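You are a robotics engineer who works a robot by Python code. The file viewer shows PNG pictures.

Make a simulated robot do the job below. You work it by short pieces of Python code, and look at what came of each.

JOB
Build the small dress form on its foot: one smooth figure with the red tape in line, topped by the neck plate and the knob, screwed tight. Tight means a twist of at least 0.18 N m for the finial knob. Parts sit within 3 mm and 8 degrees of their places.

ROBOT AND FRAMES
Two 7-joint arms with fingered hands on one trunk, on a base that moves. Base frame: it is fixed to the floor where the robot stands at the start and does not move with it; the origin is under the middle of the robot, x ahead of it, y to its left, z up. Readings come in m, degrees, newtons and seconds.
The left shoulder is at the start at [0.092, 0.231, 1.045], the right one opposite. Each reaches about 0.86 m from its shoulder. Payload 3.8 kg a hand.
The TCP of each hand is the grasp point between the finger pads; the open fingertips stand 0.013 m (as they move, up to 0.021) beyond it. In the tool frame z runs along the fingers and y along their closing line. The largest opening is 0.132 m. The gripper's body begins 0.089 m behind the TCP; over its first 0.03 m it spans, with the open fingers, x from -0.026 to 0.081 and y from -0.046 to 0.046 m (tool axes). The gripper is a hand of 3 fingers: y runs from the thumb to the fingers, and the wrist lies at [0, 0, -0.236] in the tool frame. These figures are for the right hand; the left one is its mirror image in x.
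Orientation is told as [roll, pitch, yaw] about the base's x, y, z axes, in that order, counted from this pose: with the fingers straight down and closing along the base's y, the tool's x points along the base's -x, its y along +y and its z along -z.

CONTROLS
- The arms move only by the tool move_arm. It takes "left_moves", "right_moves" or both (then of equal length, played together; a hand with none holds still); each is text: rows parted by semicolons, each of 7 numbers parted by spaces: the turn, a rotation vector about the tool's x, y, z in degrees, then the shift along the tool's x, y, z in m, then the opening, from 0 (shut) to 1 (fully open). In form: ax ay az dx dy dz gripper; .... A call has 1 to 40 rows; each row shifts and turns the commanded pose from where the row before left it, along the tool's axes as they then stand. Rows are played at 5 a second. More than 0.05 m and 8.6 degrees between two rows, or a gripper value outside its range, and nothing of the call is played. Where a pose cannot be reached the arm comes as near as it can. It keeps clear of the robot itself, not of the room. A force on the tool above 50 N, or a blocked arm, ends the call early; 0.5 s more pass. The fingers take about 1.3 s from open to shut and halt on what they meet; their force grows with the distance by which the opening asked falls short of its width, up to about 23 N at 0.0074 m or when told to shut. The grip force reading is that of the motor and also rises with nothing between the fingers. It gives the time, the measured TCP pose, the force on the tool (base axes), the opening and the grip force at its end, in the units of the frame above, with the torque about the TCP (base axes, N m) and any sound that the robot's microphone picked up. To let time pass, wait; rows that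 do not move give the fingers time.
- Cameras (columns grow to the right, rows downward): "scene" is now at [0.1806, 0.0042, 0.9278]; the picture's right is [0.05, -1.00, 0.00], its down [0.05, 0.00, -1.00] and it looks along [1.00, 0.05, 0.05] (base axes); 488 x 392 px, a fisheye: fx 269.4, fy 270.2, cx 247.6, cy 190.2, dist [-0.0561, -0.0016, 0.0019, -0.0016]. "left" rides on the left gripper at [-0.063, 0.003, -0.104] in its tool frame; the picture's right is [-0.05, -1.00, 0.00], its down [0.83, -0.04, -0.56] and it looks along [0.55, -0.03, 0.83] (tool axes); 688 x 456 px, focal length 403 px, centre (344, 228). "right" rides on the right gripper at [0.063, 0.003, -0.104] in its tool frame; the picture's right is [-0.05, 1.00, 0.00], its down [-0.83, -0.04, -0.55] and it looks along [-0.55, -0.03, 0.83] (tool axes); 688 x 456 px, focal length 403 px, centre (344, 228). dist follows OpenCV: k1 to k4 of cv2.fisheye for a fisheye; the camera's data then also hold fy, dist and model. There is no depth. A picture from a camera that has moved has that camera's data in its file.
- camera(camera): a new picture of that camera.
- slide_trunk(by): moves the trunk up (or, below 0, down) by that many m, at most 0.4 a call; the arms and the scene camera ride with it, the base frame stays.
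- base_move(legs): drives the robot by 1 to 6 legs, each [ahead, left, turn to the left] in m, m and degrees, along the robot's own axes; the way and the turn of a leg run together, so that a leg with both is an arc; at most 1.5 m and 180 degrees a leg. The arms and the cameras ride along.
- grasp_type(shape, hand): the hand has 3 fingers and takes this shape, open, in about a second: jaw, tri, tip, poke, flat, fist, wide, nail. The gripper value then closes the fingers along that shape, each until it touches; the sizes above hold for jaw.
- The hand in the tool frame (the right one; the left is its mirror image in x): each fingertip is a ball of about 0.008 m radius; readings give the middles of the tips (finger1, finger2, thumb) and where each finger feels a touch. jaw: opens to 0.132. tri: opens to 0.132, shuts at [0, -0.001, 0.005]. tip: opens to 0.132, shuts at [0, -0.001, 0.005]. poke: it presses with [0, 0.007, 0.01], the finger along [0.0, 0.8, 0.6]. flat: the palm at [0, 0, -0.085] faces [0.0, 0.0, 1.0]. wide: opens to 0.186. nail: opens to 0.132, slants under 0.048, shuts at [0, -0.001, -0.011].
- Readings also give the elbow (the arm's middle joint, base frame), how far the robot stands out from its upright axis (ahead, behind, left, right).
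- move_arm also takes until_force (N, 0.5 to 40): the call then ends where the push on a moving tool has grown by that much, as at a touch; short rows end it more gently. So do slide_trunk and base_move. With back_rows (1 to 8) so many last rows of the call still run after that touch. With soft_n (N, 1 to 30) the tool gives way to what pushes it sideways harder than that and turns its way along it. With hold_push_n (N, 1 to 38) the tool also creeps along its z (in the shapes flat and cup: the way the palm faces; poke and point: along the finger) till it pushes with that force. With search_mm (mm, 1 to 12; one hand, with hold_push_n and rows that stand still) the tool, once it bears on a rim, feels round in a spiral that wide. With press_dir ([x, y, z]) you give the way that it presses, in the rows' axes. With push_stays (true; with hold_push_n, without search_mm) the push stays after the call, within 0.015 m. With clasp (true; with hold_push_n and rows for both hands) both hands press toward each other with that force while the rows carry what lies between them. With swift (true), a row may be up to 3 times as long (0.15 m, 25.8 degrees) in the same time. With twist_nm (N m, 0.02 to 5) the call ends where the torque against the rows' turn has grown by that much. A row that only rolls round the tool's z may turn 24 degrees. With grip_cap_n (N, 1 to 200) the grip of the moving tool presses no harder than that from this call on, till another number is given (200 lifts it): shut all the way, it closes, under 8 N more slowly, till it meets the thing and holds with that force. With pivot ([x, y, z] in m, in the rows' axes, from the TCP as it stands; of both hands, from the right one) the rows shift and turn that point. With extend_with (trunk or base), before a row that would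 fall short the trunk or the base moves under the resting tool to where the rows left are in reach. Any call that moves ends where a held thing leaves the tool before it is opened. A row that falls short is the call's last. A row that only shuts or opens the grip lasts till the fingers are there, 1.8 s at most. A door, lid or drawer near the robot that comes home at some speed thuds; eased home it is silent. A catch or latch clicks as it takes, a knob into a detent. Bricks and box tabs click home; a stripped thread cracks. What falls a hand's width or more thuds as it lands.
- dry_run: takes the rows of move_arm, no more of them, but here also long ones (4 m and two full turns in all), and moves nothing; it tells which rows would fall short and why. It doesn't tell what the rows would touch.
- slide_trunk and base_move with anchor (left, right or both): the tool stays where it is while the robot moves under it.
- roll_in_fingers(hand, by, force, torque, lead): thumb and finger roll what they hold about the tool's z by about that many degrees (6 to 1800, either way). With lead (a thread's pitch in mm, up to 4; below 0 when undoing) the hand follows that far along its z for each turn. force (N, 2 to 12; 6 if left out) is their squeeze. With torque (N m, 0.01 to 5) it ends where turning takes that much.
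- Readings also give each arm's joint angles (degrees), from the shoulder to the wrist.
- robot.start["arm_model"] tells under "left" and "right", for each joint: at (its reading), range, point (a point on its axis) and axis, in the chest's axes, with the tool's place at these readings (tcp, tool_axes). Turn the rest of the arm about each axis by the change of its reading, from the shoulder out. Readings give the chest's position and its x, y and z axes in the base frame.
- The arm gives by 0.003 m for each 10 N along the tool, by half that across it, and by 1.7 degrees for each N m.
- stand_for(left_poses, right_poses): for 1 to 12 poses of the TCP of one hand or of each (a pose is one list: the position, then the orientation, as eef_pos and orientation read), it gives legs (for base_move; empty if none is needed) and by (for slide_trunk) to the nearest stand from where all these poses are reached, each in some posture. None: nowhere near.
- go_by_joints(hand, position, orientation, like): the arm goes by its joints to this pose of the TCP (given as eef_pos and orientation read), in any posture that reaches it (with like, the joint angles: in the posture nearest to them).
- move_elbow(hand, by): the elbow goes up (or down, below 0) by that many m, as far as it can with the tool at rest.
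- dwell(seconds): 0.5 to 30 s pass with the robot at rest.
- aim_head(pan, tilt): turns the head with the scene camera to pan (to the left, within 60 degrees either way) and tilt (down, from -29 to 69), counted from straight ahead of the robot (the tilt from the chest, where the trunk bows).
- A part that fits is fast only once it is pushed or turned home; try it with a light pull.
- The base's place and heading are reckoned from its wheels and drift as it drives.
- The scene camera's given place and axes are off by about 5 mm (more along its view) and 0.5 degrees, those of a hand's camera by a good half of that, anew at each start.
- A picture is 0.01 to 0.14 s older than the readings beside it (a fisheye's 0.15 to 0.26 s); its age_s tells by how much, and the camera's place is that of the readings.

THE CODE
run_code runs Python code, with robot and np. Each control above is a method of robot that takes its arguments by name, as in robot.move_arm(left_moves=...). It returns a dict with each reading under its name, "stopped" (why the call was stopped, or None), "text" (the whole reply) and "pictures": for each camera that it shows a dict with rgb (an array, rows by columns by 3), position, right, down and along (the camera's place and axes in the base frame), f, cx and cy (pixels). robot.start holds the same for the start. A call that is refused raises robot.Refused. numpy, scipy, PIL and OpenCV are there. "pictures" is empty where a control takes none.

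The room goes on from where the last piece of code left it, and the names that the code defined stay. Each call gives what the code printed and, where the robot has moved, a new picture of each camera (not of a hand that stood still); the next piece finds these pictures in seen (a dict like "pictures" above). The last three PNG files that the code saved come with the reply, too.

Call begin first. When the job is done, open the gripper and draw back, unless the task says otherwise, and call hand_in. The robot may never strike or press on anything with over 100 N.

Request:
begin()

```text
The code runs in /workdir/runs/start0.
t: 0.0
left_eef_pos: [0.3976, 0.1852, 1.1561]
left_orientation: [-0.2, -0.1, 0.1]
left_wrist_force: [-0.3, 0.9, 0.0]
left_ft_torque: [0.03, -0.01, 0.01]
left_grip_width: 0.1319
left_gripper_force: 0.0
left_shape: jaw
left_fingertips: [[-0.0119, 0.0744, 0.0049], [0.0125, 0.0744, 0.0046], [-0.0002, -0.0753, 0.0043]]
left_joint angles: [166.2, 73.3, -85.6, 94.2, -46.8, 115.2, -25.2]
left_elbow: [0.2683, 0.411, 1.249]
right_eef_pos: [0.4227, -0.1222, 1.0871]
right_orientation: [0.1, 0.0, -0.1]
right_wrist_force: [-0.3, 0.2, -0.9]
right_ft_torque: [0.01, -0.01, 0.0]
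right_grip_width: 0.1317
right_gripper_force: 0.0
right_shape: jaw
right_fingertips: [[0.0119, 0.0745, 0.0057], [-0.0125, 0.0748, 0.0046], [-0.0003, -0.075, 0.0035]]
right_joint angles: [141.3, 62.7, -60.0, 99.4, 122.0, -115.2, -10.7]
right_elbow: [0.3502, -0.3746, 1.1829]
trunk travel left (down, up): [-0.325, 0.157]
robot x, y, heading: [0.0007, 0.001, -0.2]
stands out: [0.486, 0.284, 0.479, 0.447]
chest position: [0.0507, -0.001, 1.025]
chest axes: [[0.8576, 0.0, -0.5143], [0.0, 1.0, 0.0], [0.5143, 0.0, 0.8576]]
head pan, tilt: [2.7, -2.7]
at 0 s; pictures: scene, right, left
```

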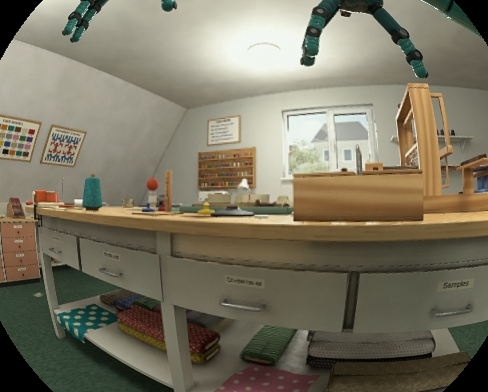

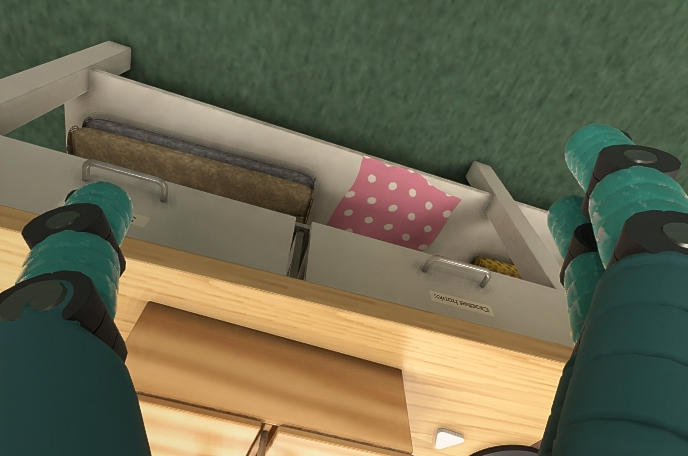

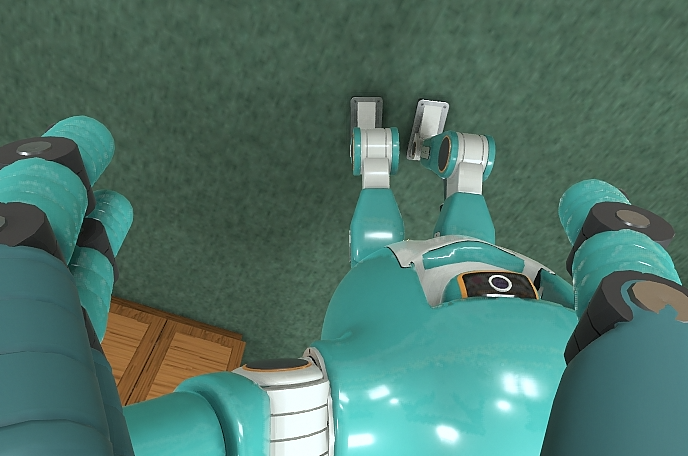

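```python
import numpy as np, time
s=robot.start
for k,v in s.items():
    if k=='pictures':
        for c,p in v.items():
            print(c,{kk:(vv if kk!='rgb' else vv.shape) for kk,vv in p.items()})
    elif k!='text': print(k,v)
```

```text
stopped None
t 0.0
left_eef_pos [0.3976, 0.1852, 1.1561]
left_orientation [-0.2, -0.1, 0.1]
left_wrist_force [-0.3, 0.9, 0.0]
left_ft_torque [0.03, -0.01, 0.01]
left_grip_width 0.1319
left_gripper_force 0.0
left_shape jaw
left_fingertips [[-0.0119, 0.0744, 0.0049], [0.0125, 0.0744, 0.0046], [-0.0002, -0.0753, 0.0043]]
left_joint angles [166.2, 73.3, -85.6, 94.2, -46.8, 115.2, -25.2]
left_elbow [0.2683, 0.411, 1.249]
right_eef_pos [0.4227, -0.1222, 1.0871]
right_orientation [0.1, 0.0, -0.1]
right_wrist_force [-0.3, 0.2, -0.9]
right_ft_torque [0.01, -0.01, 0.0]
right_grip_width 0.1317
right_gripper_force 0.0
right_shape jaw
right_fingertips [[0.0119, 0.0745, 0.0057], [-0.0125, 0.0748, 0.0046], [-0.0003, -0.075, 0.0035]]
right_joint angles [141.3, 62.7, -60.0, 99.4, 122.0, -115.2, -10.7]
right_elbow [0.3502, -0.3746, 1.1829]
trunk travel left (down, up) [-0.325, 0.157]
robot x, y, heading [0.0007, 0.001, -0.2]
stands out [0.486, 0.284, 0.479, 0.447]
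chest position [0.0507, -0.001, 1.025]
chest axes [[0.8576, 0.0, -0.5143], [0.0, 1.0, 0.0], [0.5143, 0.0, 0.8576]]
head pan, tilt [2.7, -2.7]
scene {'position': array([0.1806, 0.0042, 0.9278]), 'right': array([ 0.0464, -0.9989,  0.    ]), 'down': array([ 0.0477,  0.0022, -0.9989]), 'along': array([0.9978, 0.0464, 0.0477]), 'f': 269.4, 'cx': 247.6, 'cy': 190.2, 'fy': 270.2, 'dist': array([-0.0561, -0.0016,  0.0019, -0.0016]), 'model': 'fisheye', 'age_s': 0.18, 'rgb': (392, 488, 3)}
right {'position': array([ 0.3603, -0.1179,  1.1909]), 'right': array([0.0547, 0.9986, 0.0011]), 'down': array([ 0.8306, -0.046 ,  0.5549]), 'along': array([ 0.5541, -0.0294, -0.832 ]), 'f': 403.1, 'cx': 344.0, 'cy': 228.0, 'age_s': 0.08, 'rgb': (456, 688, 3)}
left {'position': array([0.4625, 0.1878, 1.2605]), 'right': array([ 5.070e-02, -9.987e-01,  2.000e-04]), 'down': array([-0.8312, -0.0421,  0.5543]), 'along': array([-0.5537, -0.0282, -0.8323]), 'f': 403.1, 'cx': 344.0, 'cy': 228.0, 'age_s': 0.092, 'rgb': (456, 688, 3)}
arm_model {'left': {'at': [166.24, 73.31, -85.57, 94.2, -46.82, 115.16, -25.17], 'range': [[-66.0, 170.0], [-23.0, 147.0], [-147.0, 147.0], [2.0, 144.0], [-164.0, 164.0], [-115.0, 115.0], [-172.0, 172.0]], 'point': [[0.02, 0.1739, 0.0], [0.0249, 0.231, 0.0384], [0.0377, 0.2923, 0.1122], [0.0712, 0.4122, 0.3027], [0.086, 0.3513, 0.3802], [0.1086, 0.1857, 0.4943], [0.1369, 0.1857, 0.4471]], 'axis': [[0.0, -0.9553, -0.2955], [-0.9713, -0.0703, 0.2272], [-0.1326, -0.6331, -0.7626], [0.9837, 0.0106, -0.1797], [-0.1118, 0.8183, -0.5638], [0.776, 0.4263, 0.4648], [-0.5143, 0.0011, 0.8576]], 'slides': [False, False, False, False, False, False, False], 'tcp': [0.2302, 0.1855, 0.2916], 'tool_axes': [[-0.8576, -0.0011, -0.5143], [-0.0004, 1.0, -0.0015], [0.5143, -0.0011, -0.8576]]}, 'right':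 {'at': [141.28, 62.73, -60.05, 99.39, 122.04, -115.17, -10.66], 'range': [[-66.0, 170.0], [-23.0, 147.0], [-147.0, 147.0], [2.0, 144.0], [-164.0, 164.0], [-115.0, 115.0], [-172.0, 172.0]], 'point': [[0.02, -0.1739, 0.0], [0.0328, -0.2322, 0.0347], [0.0751, -0.2825, 0.1056], [0.1739, -0.3759, 0.2882], [0.1796, -0.3025, 0.3554], [0.1646, -0.1227, 0.447], [0.1929, -0.1226, 0.3999]], 'axis': [[0.0, -0.9553, 0.2955], [0.7802, -0.1848, -0.5976], [0.4381, -0.5205, 0.733], [-0.8989, -0.2561, 0.3555], [-0.0742, 0.8886, 0.4526], [0.8429, -0.1867, 0.5047], [0.5139, 0.0013, -0.8578]], 'slides': [False, False, False, False, False, False, False], 'tcp': [0.2861, -0.1224, 0.2443], 'tool_axes': [[-0.8578, 0.0018, -0.5139], [0.0009, 1.0, 0.002], [0.5139, 0.0013, -0.8578]]}}
at 0 s; pictures: none, as the robot has not moved
```

```python
r=robot.slide_trunk(by=0.155)
print(r['text'])
r=robot.aim_head(pan=0,tilt=15)
print(r['text'])
```

```text
t: 3.0
left_eef_pos: [0.3997, 0.1851, 1.3096]
left_orientation: [-0.1, 0.2, 0.1]
left_wrist_force: [0.5, 0.1, 0.6]
left_ft_torque: [0.0, 0.0, 0.0]
left_grip_width: 0.1319
left_gripper_force: 0.1
left_shape: jaw
left_fingertips: [[-0.0119, 0.0744, 0.0049], [0.0125, 0.0744, 0.0046], [-0.0002, -0.0753, 0.0043]]
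left_joint angles: [130.8, 63.3, -77.2, 81.7, -54.9, 115.1, -34.8]
left_elbow: [0.23, 0.385, 1.4078]
right_eef_pos: [0.4232, -0.1225, 1.2415]
right_orientation: [0.1, 0.0, -0.1]
right_wrist_force: [0.4, 0.0, 0.5]
right_ft_torque: [0.02, -0.04, -0.01]
right_grip_width: 0.1317
right_gripper_force: 0.0
right_shape: jaw
right_fingertips: [[0.0119, 0.0745, 0.0057], [-0.0125, 0.0748, 0.0046], [-0.0003, -0.075, 0.0035]]
right_joint angles: [113.8, 52.3, -59.1, 85.7, 113.1, -115.1, -23.1]
right_elbow: [0.2935, -0.36, 1.3421]
trunk travel left (down, up): [-0.48, 0.002]
robot x, y, heading: [0.0008, 0.001, -0.2]
stands out: [0.487, 0.28, 0.456, 0.427]
chest position: [-0.0155, -0.0005, 1.1835]
chest axes: [[0.9917, 0.0, -0.1284], [0.0, 1.0, 0.0], [0.1284, 0.0, 0.9917]]
head pan, tilt: [2.7, 0.0]
t: 4.2
left_eef_pos: [0.3994, 0.1846, 1.3102]
left_orientation: [-0.1, 0.1, 0.1]
left_wrist_force: [0.3, -0.1, 0.4]
left_ft_torque: [0.02, -0.03, -0.01]
left_grip_width: 0.1319
left_gripper_force: 0.1
left_shape: jaw
left_fingertips: [[-0.0119, 0.0744, 0.0049], [0.0125, 0.0744, 0.0046], [-0.0002, -0.0753, 0.0043]]
left_joint angles: [130.9, 63.3, -77.2, 81.7, -54.9, 115.2, -34.8]
left_elbow: [0.23, 0.385, 1.4078]
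right_eef_pos: [0.4224, -0.1224, 1.2423]
right_orientation: [0.1, -0.1, -0.1]
right_wrist_force: [-0.6, -0.8, 0.0]
right_ft_torque: [0.01, -0.01, -0.05]
right_grip_width: 0.1317
right_gripper_force: 0.1
right_shape: jaw
right_fingertips: [[0.0119, 0.0745, 0.0057], [-0.0125, 0.0748, 0.0046], [-0.0003, -0.075, 0.0035]]
right_joint angles: [113.8, 52.3, -59.0, 85.8, 113.1, -115.1, -23.1]
right_elbow: [0.2935, -0.36, 1.3421]
trunk travel left (down, up): [-0.48, 0.002]
robot x, y, heading: [0.0007, 0.001, -0.2]
stands out: [0.486, 0.28, 0.456, 0.428]
chest position: [-0.0159, -0.0005, 1.1835]
chest axes: [[0.9918, 0.0, -0.128], [0.0, 1.0, 0.0], [0.128, 0.0, 0.9918]]
head pan, tilt: [0.0, 15.1]
at 4 s; pictures: scene, right, left
```

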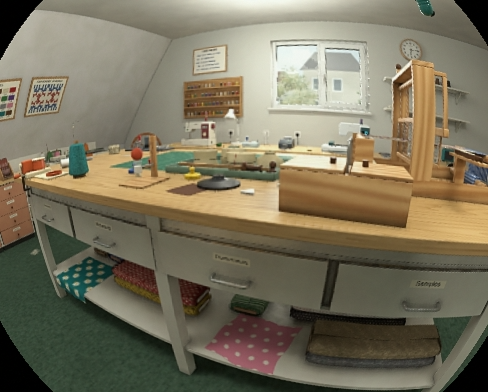

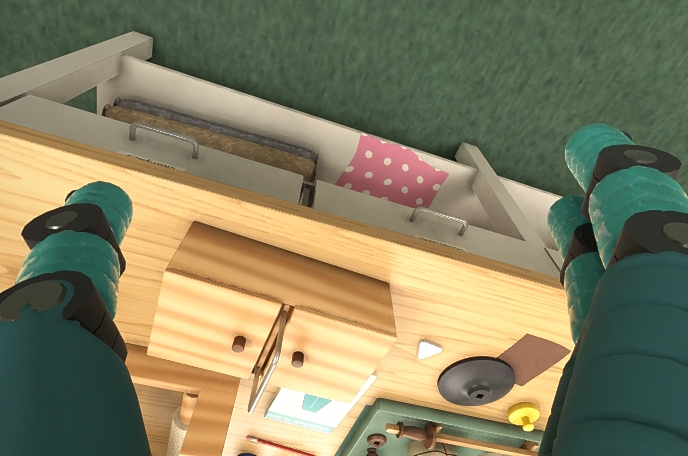

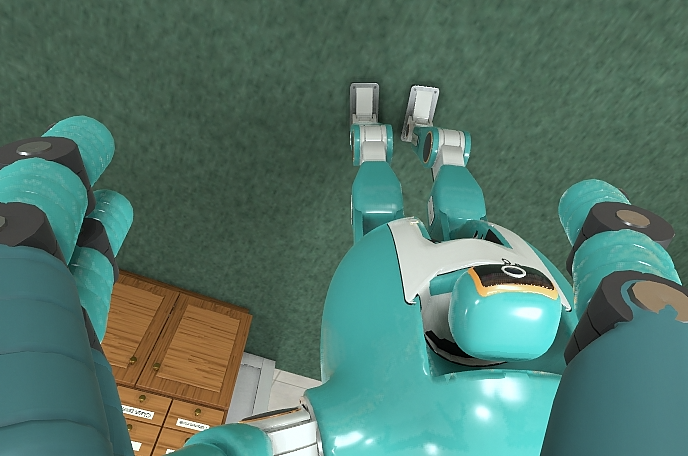

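```python
import cv2, os
from PIL import Image
from scipy.spatial.transform import Rotation as Rot
R0=np.diag([-1.,1,-1])
def o2R(o): return Rot.from_euler('xyz',o,degrees=True).as_matrix()@R0
def R2o(R): return Rot.from_matrix(R@R0.T).as_euler('xyz',degrees=True)
def ray(p,u,v):
    if p.get('model')=='fisheye':
        K=np.array([[p['f'],0,p['cx']],[0,p['fy'],p['cy']],[0,0,1]])
        xy=cv2.fisheye.undistortPoints(np.array([[[u,v]]],float),K,np.array(p['dist'],float))[0,0]
    else: xy=[(u-p['cx'])/p['f'],(v-p['cy'])/p['f']]
    d=np.array(p['along'])+xy[0]*np.array(p['right'])+xy[1]*np.array(p['down'])
    return d/np.linalg.norm(d)
def onz(p,u,v,z):
    d=ray(p,u,v); o=np.array(p['position']); return o+d*(z-o[2])/d[2]
def proj(p,X):
    X=np.atleast_2d(np.array(X,float))-np.array(p['position'])
    c=np.stack([X@p['right'],X@p['down'],X@p['along']],1)
    if p.get('model')=='fisheye':
        K=np.array([[p['f'],0,p['cx']],[0,p['fy'],p['cy']],[0,0,1]])
        return cv2.fisheye.projectPoints(c[None],np.zeros(3),np.zeros(3),K,np.array(p['dist'],float))[0][0]
    return np.stack([p['cx']+p['f']*c[:,0]/c[:,2],p['cy']+p['f']*c[:,1]/c[:,2]],1)
def tri(obs):
    A=np.zeros((3,3));b=np.zeros(3)
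    for p,u,v in obs:
        d=ray(p,u,v);M=np.eye(3)-np.outer(d,d);A+=M;b+=M@np.array(p['position'])
    X=np.linalg.solve(A,b)
    res=[float(np.linalg.norm(np.cross(ray(p,u,v),X-p['position']))) for p,u,v in obs]
    return X,res
def crop(p,box,sc,name,grid=0):
    im=p['rgb'] if isinstance(p,dict) else p
    x0,y0,x1,y1=box
    c=cv2.resize(np.ascontiguousarray(im[y0:y1,x0:x1]),None,fx=sc,fy=sc,interpolation=cv2.INTER_CUBIC)
    if grid:
        for x in range((x0//grid+1)*grid,x1,grid):
            X=int((x-x0+.5)*sc); cv2.line(c,(X,0),(X,8),(255,255,0),1); cv2.putText(c,str(x),(X-12,20),0,0.4,(255,255,0),1)
        for y in range((y0//grid+1)*grid,y1,grid):
            Y=int((y-y0+.5)*sc); cv2.line(c,(0,Y),(8,Y),(255,255,0),1); cv2.putText(c,str(y),(10,Y+4),0,0.4,(255,255,0),1)
    Image.fromarray(c).save(name); return c
crop(seen['scene'],(100,110,330,230),5,'a.png',20)
P0=dict(seen)
print(tri([(seen['scene'],219,182),(seen['right'],478,384)]))
print(tri([(seen['scene'],247,191),(seen['right'],428,349)]))
print(tri([(seen['scene'],280,210),(seen['right'],388,283)]))
print(tri([(seen['scene'],406,226),(seen['right'],193,222)]))
```

```text
(array([1.00684031, 0.08807596, 0.90008266]), [0.001003207908738915, 0.0010032079087387929])
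(array([ 0.9155726 , -0.00195639,  0.89476193]), [0.003199634827005866, 0.0031996348270057298])
(array([ 0.76412593, -0.07286711,  0.89353806]), [0.0007789100981342521, 0.0007789100981343665])
(array([ 0.64284091, -0.33141357,  0.89453205]), [0.003239463083619561, 0.003239463083619547])
at 4 s; pictures: a.png
```

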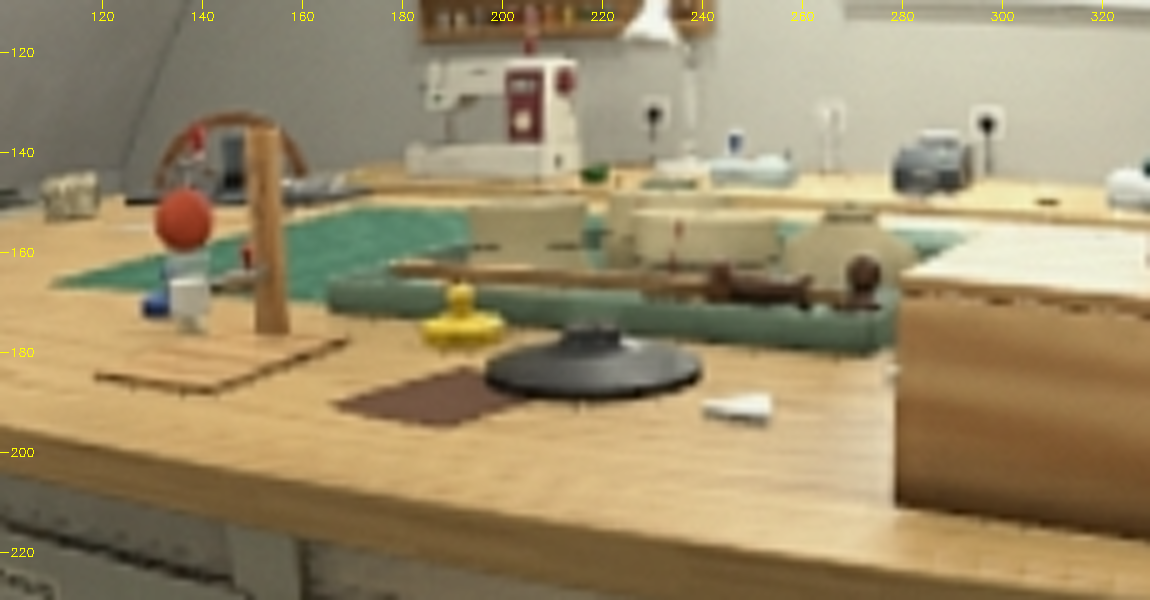

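```python
p=seen['right']
for uv in [(0,131),(300,208),(558,284),(478,384),(524,415),(378,400),(540,432),(338,456),(428,349),(535,355),(393,340),(150,355)]:
    print(uv,onz(p,*uv,0.89).round(3))
p=seen['scene']
for uv in [(30,185),(150,207),(280,230),(480,247),(77,176),(153,177),(140,186),(167,172),(275,180)]:
    print(uv,onz(p,*uv,0.89).round(3))
print(p['position'],p['along'])
crop(seen['right'],(230,290,600,456),3,'a.png',20)
```

```text
(0, 131) [ 0.506 -0.528  0.89 ]
(300, 208) [ 0.63 -0.19  0.89]
(558, 284) [0.783 0.182 0.89 ]
(478, 384) [1.022 0.094 0.89 ]
(524, 415) [1.127 0.198 0.89 ]
(378, 400) [ 1.061 -0.09   0.89 ]
(540, 432) [1.191 0.243 0.89 ]
(338, 456) [ 1.263 -0.179  0.89 ]
(428, 349) [ 0.92  -0.004  0.89 ]
(535, 355) [0.946 0.181 0.89 ]
(393, 340) [ 0.894 -0.064  0.89 ]
(150, 355) [ 0.909 -0.481  0.89 ]
(30, 185) [1.034 0.953 0.89 ]
(150, 207) [0.79  0.236 0.89 ]
(280, 230) [ 0.663 -0.061  0.89 ]
(480, 247) [ 0.514 -0.461  0.89 ]
(77, 176) [1.189 0.76  0.89 ]
(153, 177) [1.134 0.35  0.89 ]
(140, 186) [0.999 0.348 0.89 ]
(167, 172) [1.225 0.321 0.89 ]
(275, 180) [ 1.076 -0.092  0.89 ]
[ 2.0500e-01 -1.0000e-04  1.0897e+00] [ 9.656e-01 -7.000e-04 -2.602e-01]
at 4 s; pictures: a.png
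```

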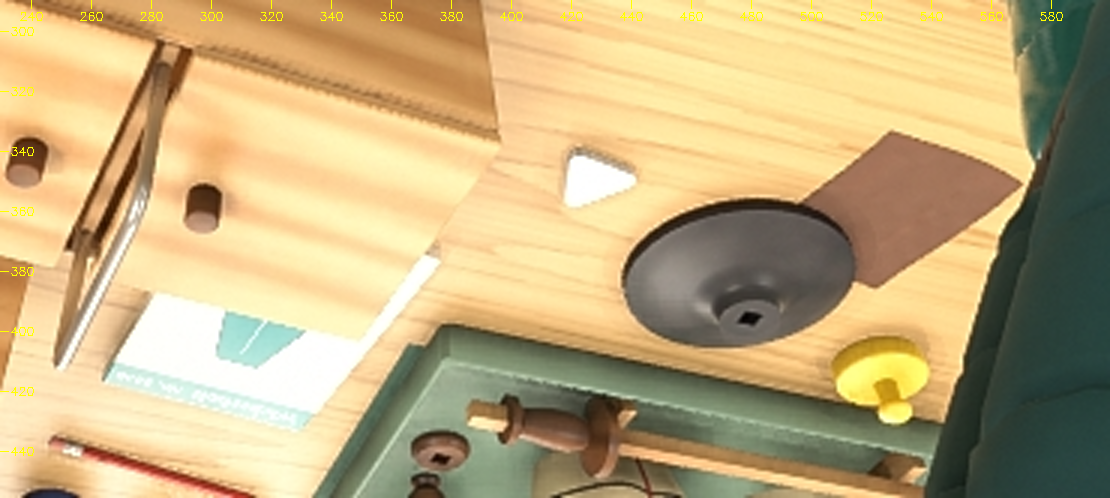

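```python
r=robot.base_move(legs=[[0,0,-21.1],[0.1,0.48,0],[0.17,0,0]])
print(r['text'])
r=robot.aim_head(pan=0,tilt=20)
```

```text
t: 11.7
left_eef_pos: [0.8627, 0.3743, 1.3134]
left_orientation: [0.0, 0.0, -21.5]
left_wrist_force: [-0.2, -0.6, 1.5]
left_ft_torque: [0.0, -0.01, -0.01]
left_grip_width: 0.1319
left_gripper_force: 0.0
left_shape: jaw
left_fingertips: [[-0.0119, 0.0744, 0.0049], [0.0125, 0.0744, 0.0046], [-0.0002, -0.0753, 0.0043]]
left_joint angles: [131.0, 63.3, -77.2, 81.8, -54.9, 115.2, -34.6]
left_elbow: [0.7822, 0.6224, 1.4036]
right_eef_pos: [0.7726, 0.0787, 1.244]
right_orientation: [0.1, -0.2, -21.5]
right_wrist_force: [-0.3, 0.4, 0.6]
right_ft_torque: [-0.03, -0.04, -0.01]
right_grip_width: 0.1317
right_gripper_force: 0.0
right_shape: jaw
right_fingertips: [[0.0119, 0.0745, 0.0057], [-0.0125, 0.0748, 0.0046], [-0.0003, -0.075, 0.0035]]
right_joint angles: [113.9, 52.4, -59.0, 85.8, 113.1, -115.2, -23.1]
right_elbow: [0.5692, -0.0884, 1.3405]
trunk travel left (down, up): [-0.48, 0.001]
robot x, y, heading: [0.424, 0.3442, -21.6]
stands out: [0.484, 0.28, 0.456, 0.428]
chest position: [0.4084, 0.3535, 1.1816]
chest axes: [[0.923, -0.3632, -0.1269], [0.3661, 0.9306, 0.0], [0.1181, -0.0465, 0.9919]]
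head pan, tilt: [0.0, 15.1]
at 13 s; pictures: scene, right, left
```

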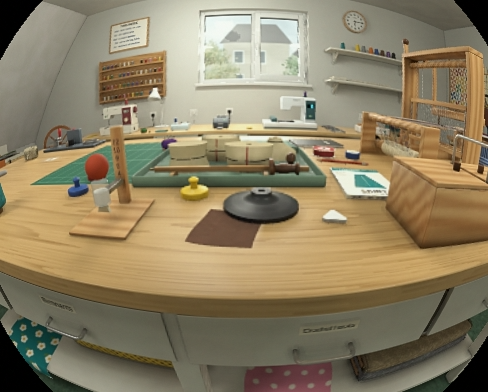

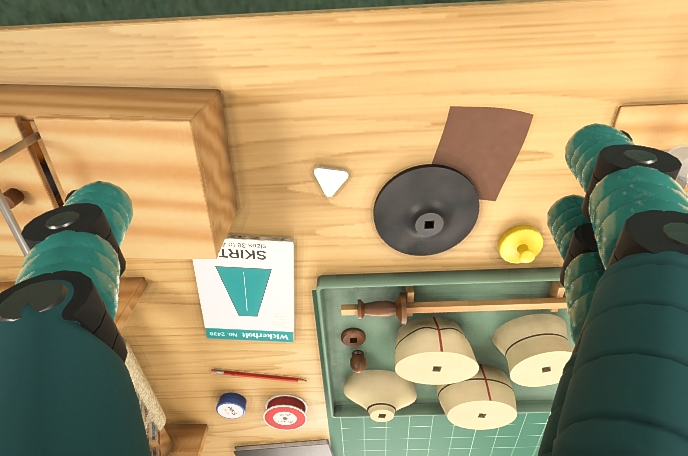

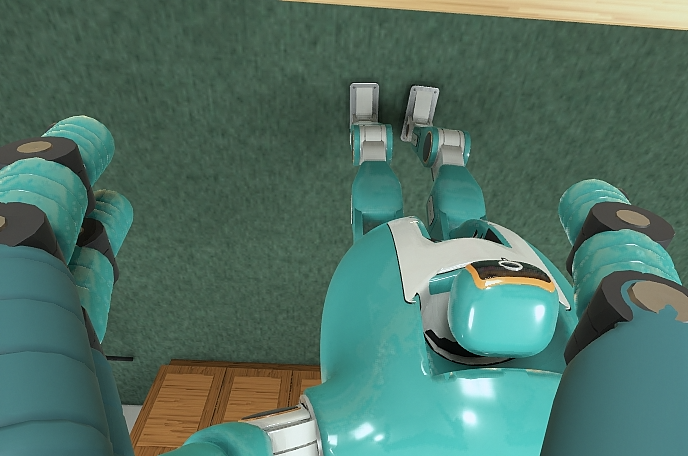

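```python
P1=dict(seen)
crop(seen['right'],(300,150,600,440),4,'a.png',20)
crop(seen['scene'],(130,120,340,240),5,'b.png',20)
print(seen['scene']['position'],seen['scene']['along'])
```

```text
[0.6152 0.2722 1.0813] [ 0.8739 -0.3446 -0.3429]
at 13 s; pictures: a.png, b.png
```

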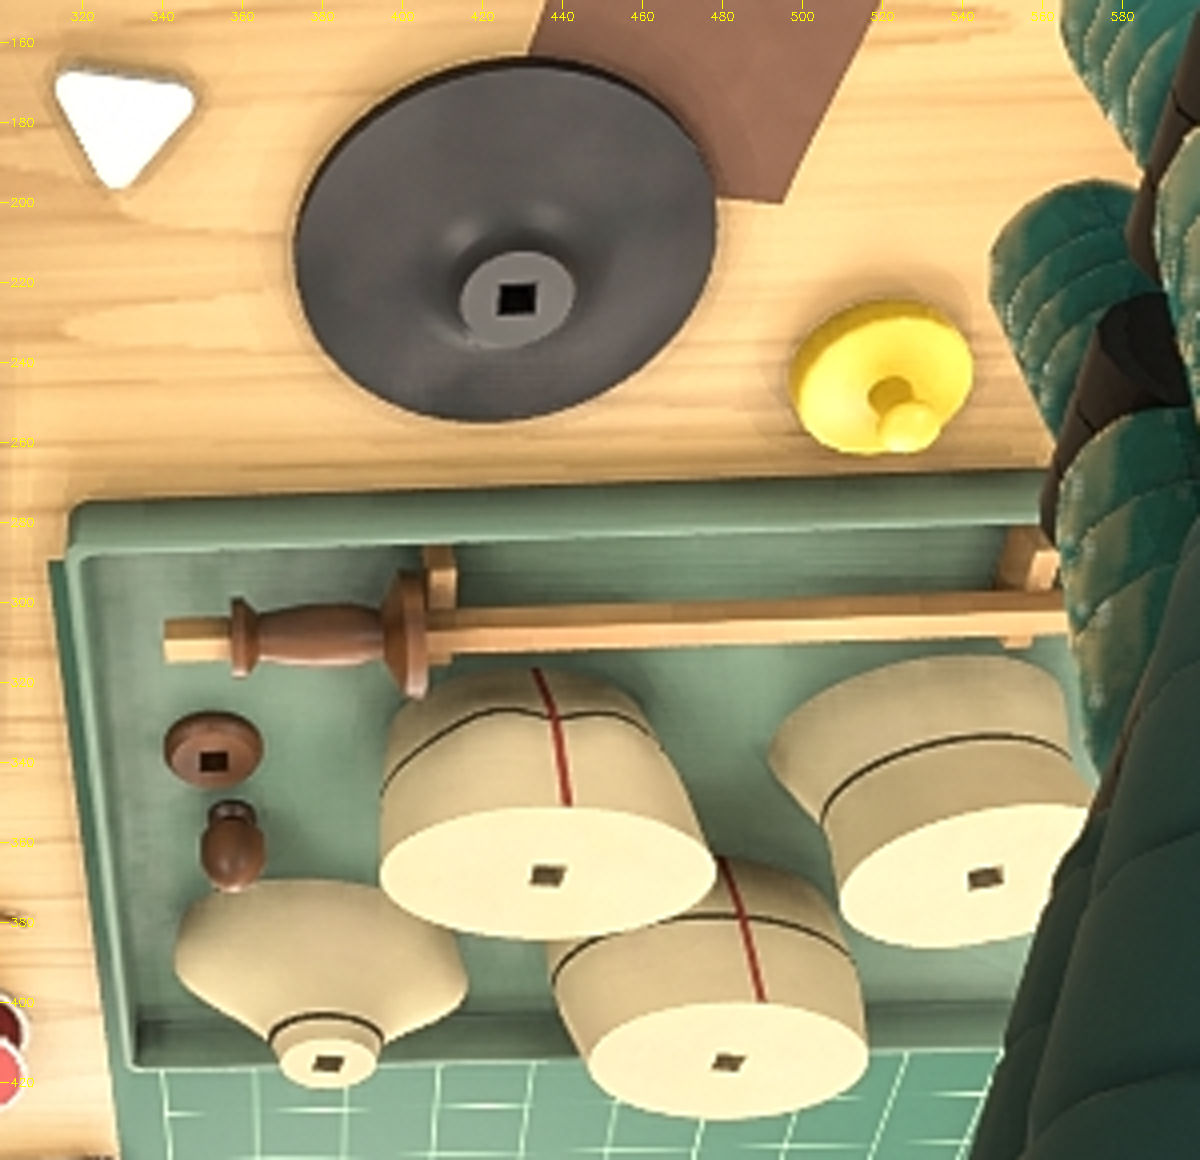

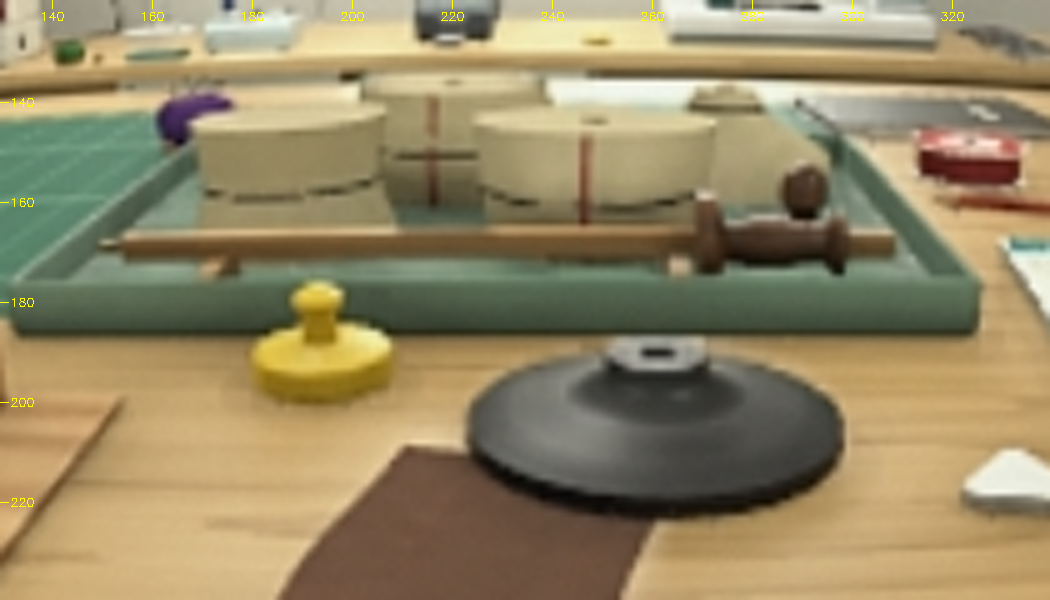

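```python
TH=-21.6
Rw=Rot.from_euler('z',TH,degrees=True).as_matrix()   # W->base
def W(X): return (Rw.T@np.array(X,float).T).T
def B(X): return (Rw@np.array(X,float).T).T
pr,ps=P1['right'],P1['scene']
def T2(a,b): 
    X,res=tri([(pr,*a),(ps,*b)]); return W(X).round(4),np.round(res,4)
print('foot hole',T2((429,224),(261,190)))
print('bust top',T2((436,368),(248,143.5)))
print('sec far top',T2((481.5,415),(220.5,136)))
print('neck',T2((381.5,415),(275,137.5)))
print('knob',T2((357.5,362),(290.5,156.5)))
print('tenon end',T2((340,310),(308.5,168)))
print('yellow knob',T2((526.5,256),(193,179)))
print('robot',W([0.424,0.3442,0]))
for uv in [(0,28),(300,14),(600,0)]: print(W(onz(pr,*uv,0.89)))
print('left sec',W(onz(pr,546,369,0.97)))
```

```text
foot hole (array([0.9134, 0.4562, 0.9202]), array([0.0006, 0.0006]))
bust top (array([1.151 , 0.4772, 0.959 ]), array([0.0024, 0.0024]))
sec far top (array([1.2773, 0.5614, 0.9605]), array([0.0013, 0.0013]))
neck (array([1.2771, 0.3952, 0.9556]), array([0.0027, 0.0027]))
knob (array([1.1845, 0.3596, 0.9179]), array([0.0038, 0.0038]))
tenon end (array([1.0607, 0.3369, 0.92  ]), array([0.0029, 0.0029]))
yellow knob (array([0.9694, 0.5878, 0.923 ]), array([0., 0.]))
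robot [0.26751676 0.47611388 0.        ]
[0.66907369 0.00808795 0.89      ]
[0.67240575 0.31594229 0.89      ]
[0.67563335 0.61414527 0.89      ]
left sec [1.14607489 0.63371436 0.97      ]
at 13 s; pictures: none, as the robot has not moved
```

```python
AM=robot.start['arm_model']
def fk_chest(h,q,allpts=False):
    m=AM[h]; R=np.eye(3); t=np.zeros(3); pts=[]; axs=[]
    for i in range(7):
        a=np.array(m['axis'][i]); a=a/np.linalg.norm(a); p=np.array(m['point'][i])
        pts.append(R@p+t); axs.append(R@a)
        Ri=Rot.from_rotvec(a*np.radians(q[i]-m['at'][i])).as_matrix()
        t=R@(p-Ri@p)+t; R=R@Ri
    P=R@np.array(m['tcp'])+t; Rt=R@np.array(m['tool_axes']).T
    return (P,Rt,np.array(pts),np.array(axs)) if allpts else (P,Rt)
def chest(r): return np.array(r['chest position']),np.array(r['chest axes']).T
last=r
for h in ['left','right']:
    P,Rt,pts,axs=fk_chest(h,r[h+'_joint angles'],True); cp,cR=chest(r)
    print(h,cp+cR@P,r[h+'_eef_pos'],R2o(cR@Rt),r[h+'_orientation'])
    print(W((cR@pts.T).T+cp).round(3))
    print(np.linalg.norm(pts[3]-pts[1]),np.linalg.norm(pts[5]-pts[3]),np.linalg.norm(P-pts[5]))
print(r.keys())
```

```text
left [0.86337027 0.37436903 1.31239343] [0.863, 0.3741, 1.3106] [ -0.02919787   0.04873172 -21.45017928] [0.0, 0.1, -21.4]
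[[0.27  0.653 1.18 ]
 [0.289 0.712 1.21 ]
 [0.347 0.766 1.266]
 [0.496 0.867 1.406]
 [0.561 0.816 1.462]
 [0.665 0.666 1.549]
 [0.665 0.666 1.494]]
0.32377756173954253 0.29901732500794037 0.2363765834356323
right [0.77304668 0.07944107 1.24299106] [0.773, 0.0795, 1.2423] [  0.03654389  -0.09802747 -21.52273218] [0.1, -0.1, -21.6]
[[0.271 0.306 1.18 ]
 [0.293 0.245 1.205]
 [0.371 0.202 1.243]
 [0.561 0.126 1.342]
 [0.618 0.19  1.393]
 [0.689 0.358 1.479]
 [0.689 0.358 1.424]]
0.32376103923981187 0.2990220713949078 0.23632526526269332
dict_keys(['stopped', 'text', 't', 'left_eef_pos', 'left_orientation', 'left_wrist_force', 'left_ft_torque', 'left_grip_width', 'left_gripper_force', 'left_shape', 'left_fingertips', 'left_joint angles', 'left_elbow', 'right_eef_pos', 'right_orientation', 'right_wrist_force', 'right_ft_torque', 'right_grip_width', 'right_gripper_force', 'right_shape', 'right_fingertips', 'right_joint angles', 'right_elbow', 'trunk travel left (down, up)', 'robot x, y, heading', 'stands out', 'chest position', 'chest axes', 'head pan, tilt', 'pictures'])
at 13 s; pictures: none, as the robot has not moved
```

```python
from scipy.optimize import least_squares
np.set_printoptions(precision=4,suppress=True,linewidth=170)
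def Rz(a): return Rot.from_euler('z',a,degrees=True).as_matrix()
def Ry(a): return Rot.from_euler('y',a,degrees=True).as_matrix()
def Rx(a): return Rot.from_euler('x',a,degrees=True).as_matrix()
def ori(h,az,tilt,roll=0):
    "tool orientation in W, camera on top; roll about tool z"
    R=Rz(az)@Ry(-tilt)@(Rz(180) if h=='right' else np.eye(3))@R0
    return R@Rz(roll)
S={'r':last}
def upd(r): S['r']=r; return r
def pose(h,r=None):
    r=r or S['r']; return W(r[h+'_eef_pos']),Rw.T@o2R(r[h+'_orientation'])
def chestW(r=None):
    r=r or S['r']; cp,cR=chest(r); return W(cp),Rw.T@cR
def ik(h,P,R,q0=None,ch=None,wq=0.02):
    cp,cR=ch or chestW()
    Pc=cR.T@(np.array(P)-cp); Rc=cR.T@R
    rg=np.array(AM[h]['range'])
    q=np.array(q0 if q0 is not None else S['r'][h+'_joint angles'],float); q=np.clip(q,rg[:,0],rg[:,1])
    for it in range(80):
        p,Rt,pts,axs=fk_chest(h,q,True)
        e=np.r_[Pc-p,0.25*Rot.from_matrix(Rc@Rt.T).as_rotvec()]
        if np.linalg.norm(e)<2e-4: break
        J=np.vstack([np.cross(axs,p-pts).T,0.25*axs.T])
        free=np.ones(7,bool)
        for k in range(3):
            Jf=J*free
            dq=np.degrees(Jf.T@np.linalg.solve(Jf@Jf.T+1e-4*np.eye(6),e))
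            bad=((q>=rg[:,1]-1e-6)&(dq>0))|((q<=rg[:,0]+1e-6)&(dq<0))
            if not bad.any(): break
            free&=~bad
        m=np.abs(dq).max()
        if m>15: dq*=15/m
        q=np.clip(q+dq,rg[:,0],rg[:,1])
    p,Rt,pts,axs=fk_chest(h,q,True)
    err=np.linalg.norm(np.r_[Pc-p,0.25*Rot.from_matrix(Rc@Rt.T).as_rotvec()])
    marg=np.minimum(q-rg[:,0],rg[:,1]-q).min()
    return q,err,marg,(cR@pts.T).T+cp
def iks(h,P,R,n=25,ch=None,seed=0):
    rg=np.array(AM[h]['range']); rs=np.random.RandomState(seed); out=[]
    for i in range(n):
        q0=rg[:,0]+(rg[:,1]-rg[:,0])*(0.15+0.7*rs.rand(7))
        q,e,m,pts=ik(h,P,R,q0,ch)
        if e<1e-3: out.append((m,q,pts[3]))
    out.sort(key=lambda a:-a[0]); return out
def mkrows(p0,R0_,p1,R1,g,step=0.03,astep=6.,n=None,g0=None):
    p0=np.array(p0,float);p1=np.array(p1,float)
    w=Rot.from_matrix(R0_.T@R1).as_rotvec(); ang=np.degrees(np.linalg.norm(w))
    if n is None: n=int(max(1,np.ceil(np.linalg.norm(p1-p0)/step),np.ceil(ang/astep)))
    rows=[];R=R0_.copy();dR=Rot.from_rotvec(w/n).as_matrix()
    for i in range(n):
        d=R.T@(p1-p0)/n
        rows.append(list(np.degrees(w/n))+list(d)+[g]); R=R@dR
    return rows
def txt(rows): return '; '.join(' '.join('%.6f'%x for x in row) for row in rows)
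G={'left':1.0,'right':1.0}
def brief(r,hs=('left','right')):
    for h in hs:
        p,R=pose(h,r)
        print(h,'p',p,'z',R[:,2].round(3),'y',R[:,1].round(3),'F',W(r[h+'_wrist_force']).round(1),'T',W(r[h+'_ft_torque']).round(2),'w',r[h+'_grip_width'],'gf',r[h+'_gripper_force'],'q',np.round(r[h+'_joint angles']).astype(int))
    extra=[l for l in r['text'].split('\n') if not l.startswith(('left_','right_','t:','trunk travel','robot x','stands out','chest','head pan'))]
    if r['stopped'] or extra: print('  stopped:',r['stopped'],extra)
def move(h,p1=None,R1=None,g=None,step=0.03,astep=6.,n=None,d=None,quiet=False,still=0,**kw):
    p0,R0_=pose(h)
    if p1 is None: p1=p0+(np.array(d) if d is not None else 0)
    if R1 is None: R1=R0_
    if g is not None: G[h]=g
    rows=mkrows(p0,R0_,p1,R1,G[h],step,astep,n)+[[0]*6+[G[h]]]*still
    for i in range(0,len(rows),40):
        r=upd(robot.move_arm(**{h+'_moves':txt(rows[i:i+40])},**kw))
        if r['stopped']: break
    if not quiet or r['stopped']: brief(r,[h])
    return r
def dry(h,*targets):
    p0,R0_=pose(h); rows=[]
    for p1,R1 in targets:
        rows+=mkrows(p0,R0_,p1,R1,G[h],n=max(1,int(np.ceil(np.degrees(Rot.from_matrix(R0_.T@R1).magnitude())/30)))); p0,R0_=np.array(p1),R1
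    r=robot.dry_run(**{h+'_moves':txt(rows)}); print(r['text'][:800]); return r
def goj(h,P,R,like=None):
    kw={} if like is None else {'like':[float(x) for x in like]}
    r=upd(robot.go_by_joints(hand=h,position=[float(x) for x in B(P)],orientation=[float(x) for x in R2o(Rw@R)],**kw)); brief(r,[h]); return r
cp,cR=chestW(); print(cp,cR)
ch=(cp+np.array([0.16,0,0]),cR)
for h in ['left','right']:
    sg=1 if h=='left' else -1
    for P,az,t in [((0.95,0.48+sg*0.15,1.2),0,50),((0.913,0.456,1.28),-sg*45,60),((0.913,0.456,0.99),-sg*45,60),((1.15,0.48+sg*0.08,0.93),0,60),((1.277,0.48+sg*0.08,0.93),0,60)]:
        o=iks(h,P,ori(h,az,t),ch=ch,n=15)
        print(h,P,az,t,len(o))
        for m,q,e in o[:3]: print('    ',round(m),q.round(),e.round(2))
```

```text
[0.2504 0.4794 1.183 ] [[ 0.9918 -0.0022  0.1279]
 [ 0.0021  1.      0.0003]
 [-0.1279  0.      0.9918]]
left (0.95, 0.63, 1.2) 0 50 4
     20 [  93.   62.  -51.  120. -119.   95.  -17.] [0.71 0.91 1.26]
     2 [  78.   45.  -27.  119. -134.  113.  -31.] [0.74 0.86 1.16]
     2 [  78.   45.  -26.  119.   46. -113.  149.] [0.74 0.86 1.16]
left (0.913, 0.456, 1.28) -45 60 10
     31 [ 88.  42. -29. 113.  66. -82. 127.] [0.75 0.83 1.21]
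     31 [  89.   45.  -32.  113. -112.   79.  -52.] [0.75 0.84 1.22]
     31 [  98.   54.  -46.  113. -106.   67.  -47.] [0.73 0.87 1.27]
left (0.913, 0.456, 0.99) -45 60 12
     23 [ 36.  17. -25. 121.  29. -74.  98.] [0.62 0.78 0.92]
     21 [ 117.   46. -124.  123.   -7.  -38. -141.] [0.74 0.81 1.32]
     16 [  43.   30.  -35.  122. -148.   66.  -67.] [0.65 0.84 0.97]
left (1.15, 0.5599999999999999, 0.93) 0 60 14
     30 [ 54.   7. -19.  70.  -9. -58. 126.] [0.69 0.7  0.98]
     12 [ 110.   22. -135.   71.   35.  -37. -140.] [0.77 0.69 1.25]
     11 [ 52. -12.   9.  70. -23. -52. 103.] [0.66 0.62 0.97]
left (1.277, 0.5599999999999999, 0.93) 0 60 0
right (0.95, 0.32999999999999996, 1.2) 0 50 4
     20 [  93.   62.  -51.  120. -119.   95.  -17.] [0.71 0.05 1.26]
     2 [  78.   45.  -27.  119.   46. -113.  149.] [0.74 0.1  1.16]
     1 [  78.   45.  -27.  119. -134.  114.  -31.] [0.74 0.1  1.16]
right (0.913, 0.456, 1.28) 45 60 13
     29 [ 81.  45. -20. 115.  69. -86. 121.] [0.75 0.1  1.18]
     28 [  87.   54.  -31.  116. -106.   75.  -55.] [0.73 0.07 1.22]
     28 [  91.   60.  -39.  116. -102.   68.  -53.] [0.71 0.06 1.25]
right (0.913, 0.456, 0.99) 45 60 12
     20 [ 35.  29. -24. 124.  37. -69. 101.] [0.62 0.11 0.94]
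     19 [  36.   32.  -26.  125. -142.   67.  -76.] [0.62 0.1  0.95]
     19 [  37.   33.  -27.  125. -142.   66.  -75.] [0.63 0.1  0.96]
right (1.15, 0.39999999999999997, 0.93) 0 60 14
     30 [ 54.   7. -19.  71.  -9. -58. 127.] [0.69 0.25 0.98]
     12 [ 110.   22. -135.   71.   35.  -37. -140.] [0.77 0.27 1.25]
     11 [ 52. -12.   9.  70. -23. -52. 103.] [0.66 0.34 0.97]
right (1.277, 0.39999999999999997, 0.93) 0 60 0
at 13 s; pictures: none, as the robot has not moved
```

```python
Pl=np.array([0.80,0.64,1.27]); Pr=np.array([0.80,0.32,1.27])
q,e,m,pts=ik('left',Pl,ori('left',0,35)); print(q,e,m)
r=move('left',Pl,ori('left',0,35))
ql=r['left_joint angles']
try:
    r=goj('right',Pr,ori('right',0,35),like=ql)
except robot.Refused as ex: print(ex)
```

```text
[125.0801  64.8178 -79.7706  96.1626 -86.8285  85.0294 -30.5555] 2.552955277258121e-06 29.970570465417637
left p [0.7991 0.6405 1.2723] z [ 0.578 -0.001 -0.816] y [-0.001  1.    -0.001] F [ 0.2 -0.1  0. ] T [-0.03  0.01  0.  ] w 0.1319 gf 0.0 q [128  65 -83  96 -85  84 -31]
  stopped: None ["left joints allow a turn about the tool's z of: [140.0, -200.0]"]
right p [0.8006 0.3209 1.2699] z [ 0.574  0.004 -0.819] y [ 0.001 -1.    -0.004] F [-0.6 -0.8  0.8] T [-0.04  0.01 -0.04] w 0.1318 gf 0.1 q [126  65 -81  96 -86  84 -30]
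at 20 s; pictures: scene, right, left
```

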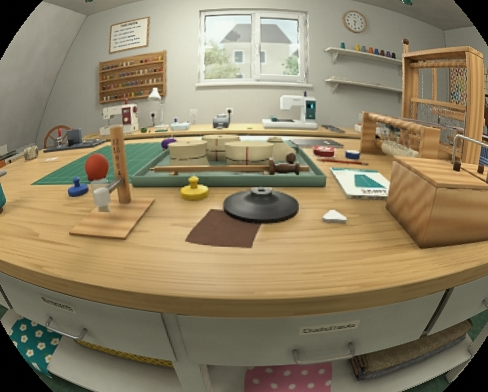

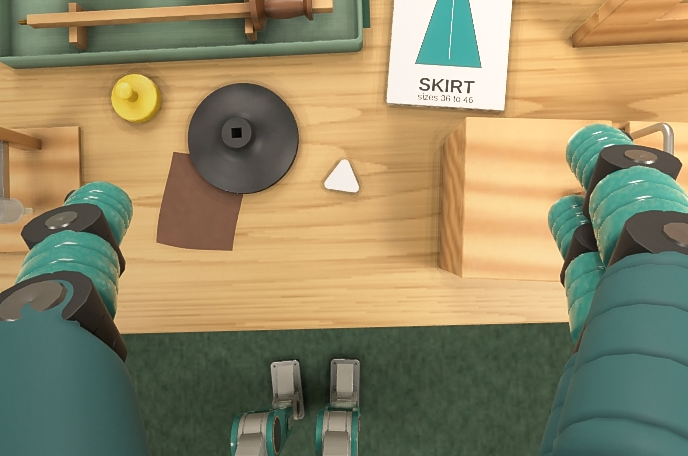

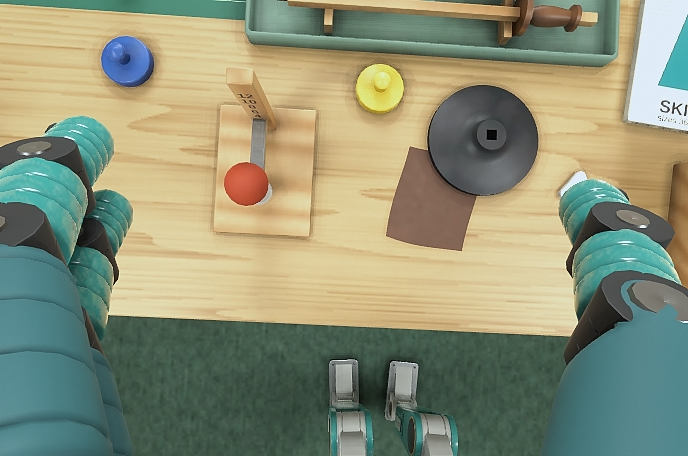

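```python
P2=dict(seen)
r=upd(robot.base_move(legs=[[0.13,0,0]])); print(r['robot x, y, heading'],r['stopped'])
r=move('left',[0.80,0.72,1.22],ori('left',-10,15))
```

```text
[0.5465, 0.2977, -21.6] None
left p [0.7998 0.7212 1.2204] z [ 0.26  -0.045 -0.965] y [0.175 0.985 0.002] F [-0.6  0.6  0.8] T [ 0.   -0.01 -0.02] w 0.1319 gf 0.1 q [123  84 -79 111 -66  94 -44]
  stopped: None ["left joints allow a turn about the tool's z of: [130.0, -220.0]"]
at 24 s; pictures: scene, right, left
```

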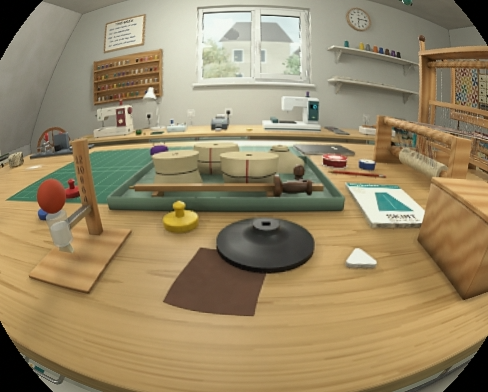

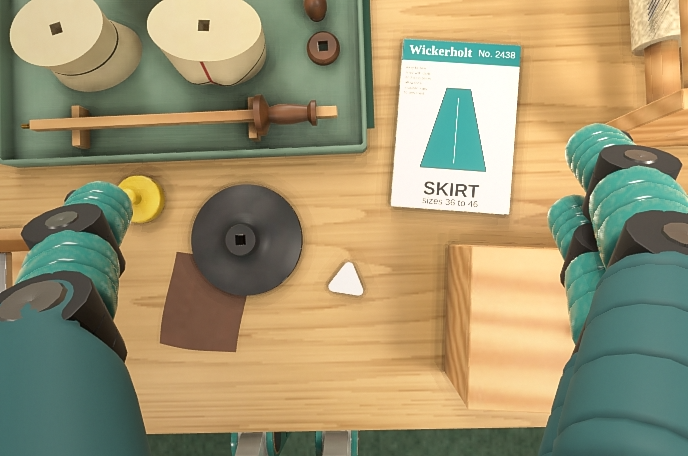

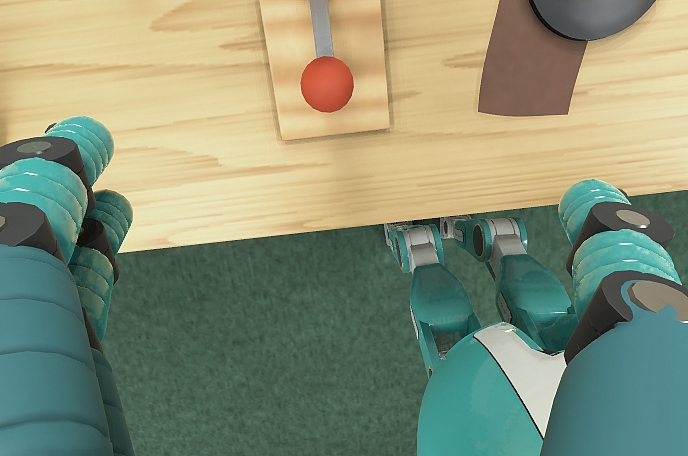

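```python
def PW(p):
    q=dict(p)
    for k in ['position','right','down','along']: q[k]=W(p[k])
    return q
p=PW(seen['left'])
print(W(list(S['r']['robot x, y, heading'][:2])+[0]))
for z in (0.89,0.95,1.0,1.05): print('belly',onz(p,500,323,z))
for z in (0.3,0.4,0.5): print('knee',onz(p,420,225,z))
print('edge',onz(p,400,222,0.89))
r=move('left',[0.90,0.66,1.25],ori('left',0,45),quiet=True)
r=move('left',[1.08,0.62,1.19],ori('left',0,55))
r=move('right',[1.08,0.37,1.19],ori('right',0,55))
```

```text
[0.3986 0.478  0.    ]
belly [0.5307 0.5505 0.89  ]
belly [0.5712 0.573  0.95  ]
belly [0.605  0.5918 1.    ]
belly [0.6388 0.6106 1.05  ]
knee [0.4686 0.5444 0.3   ]
knee [0.5037 0.5612 0.4   ]
knee [0.5388 0.578  0.5   ]
edge [0.6826 0.6665 0.89  ]
left p [1.0803 0.6204 1.1897] z [ 0.817 -0.    -0.576] y [0. 1. 0.] F [ 0.   0.4 -0.2] T [ 0.   -0.03  0.02] w 0.1319 gf 0.1 q [ 112   54  -86   87 -118   61  -21]
  stopped: None ["left joints allow a turn about the tool's z of: [160.0, -230.0]"]
right p [1.079  0.3691 1.191 ] z [ 0.816 -0.005 -0.578] y [-0.005 -1.     0.001] F [ 0.2  0.2 -0.2] T [ 0.02 -0.03 -0.01] w 0.1318 gf 0.1 q [ 113   50  -87   85 -118   63  -19]
  stopped: None ["right joints allow a turn about the tool's z of: [230.0, -160.0]"]
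at 29 s; pictures: scene, right, left
```

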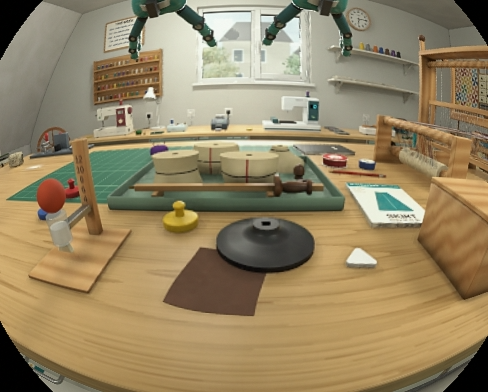

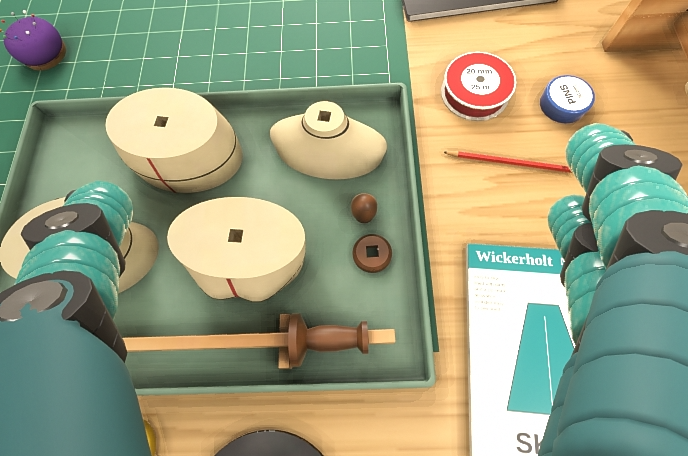

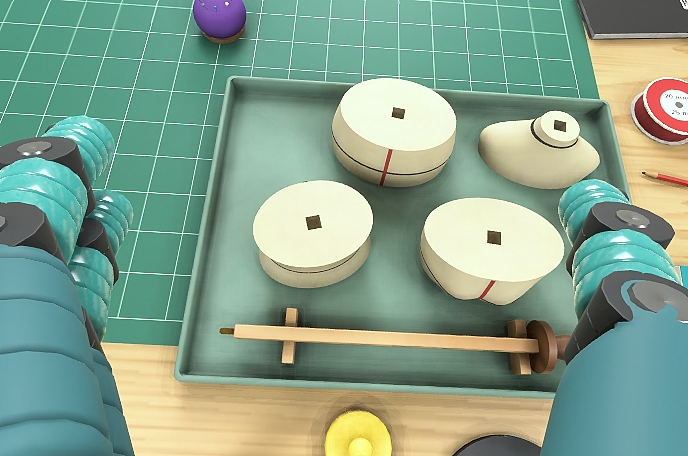

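```python
V=[]
def snap(h,keep=True):
    r=upd(robot.camera(camera=h))
    p=PW(r['pictures'][h]); p['h']=h
    if h!='scene':
        if h+'_eef_pos' in r: p['tcp'],p['R']=pose(h,r)
    if keep: V.append(p)
    return p
r0=S['r']
r=robot.camera(camera='left'); print(r.keys()); print(r['text'])
crop(seen['left'],(200,60,620,400),3,'a.png',20)
crop(seen['right'],(90,70,430,390),3,'b.png',20)
```

```text
dict_keys(['stopped', 'text', 'taken', 'pictures'])
taken
at 29 s; pictures: a.png, b.png
```

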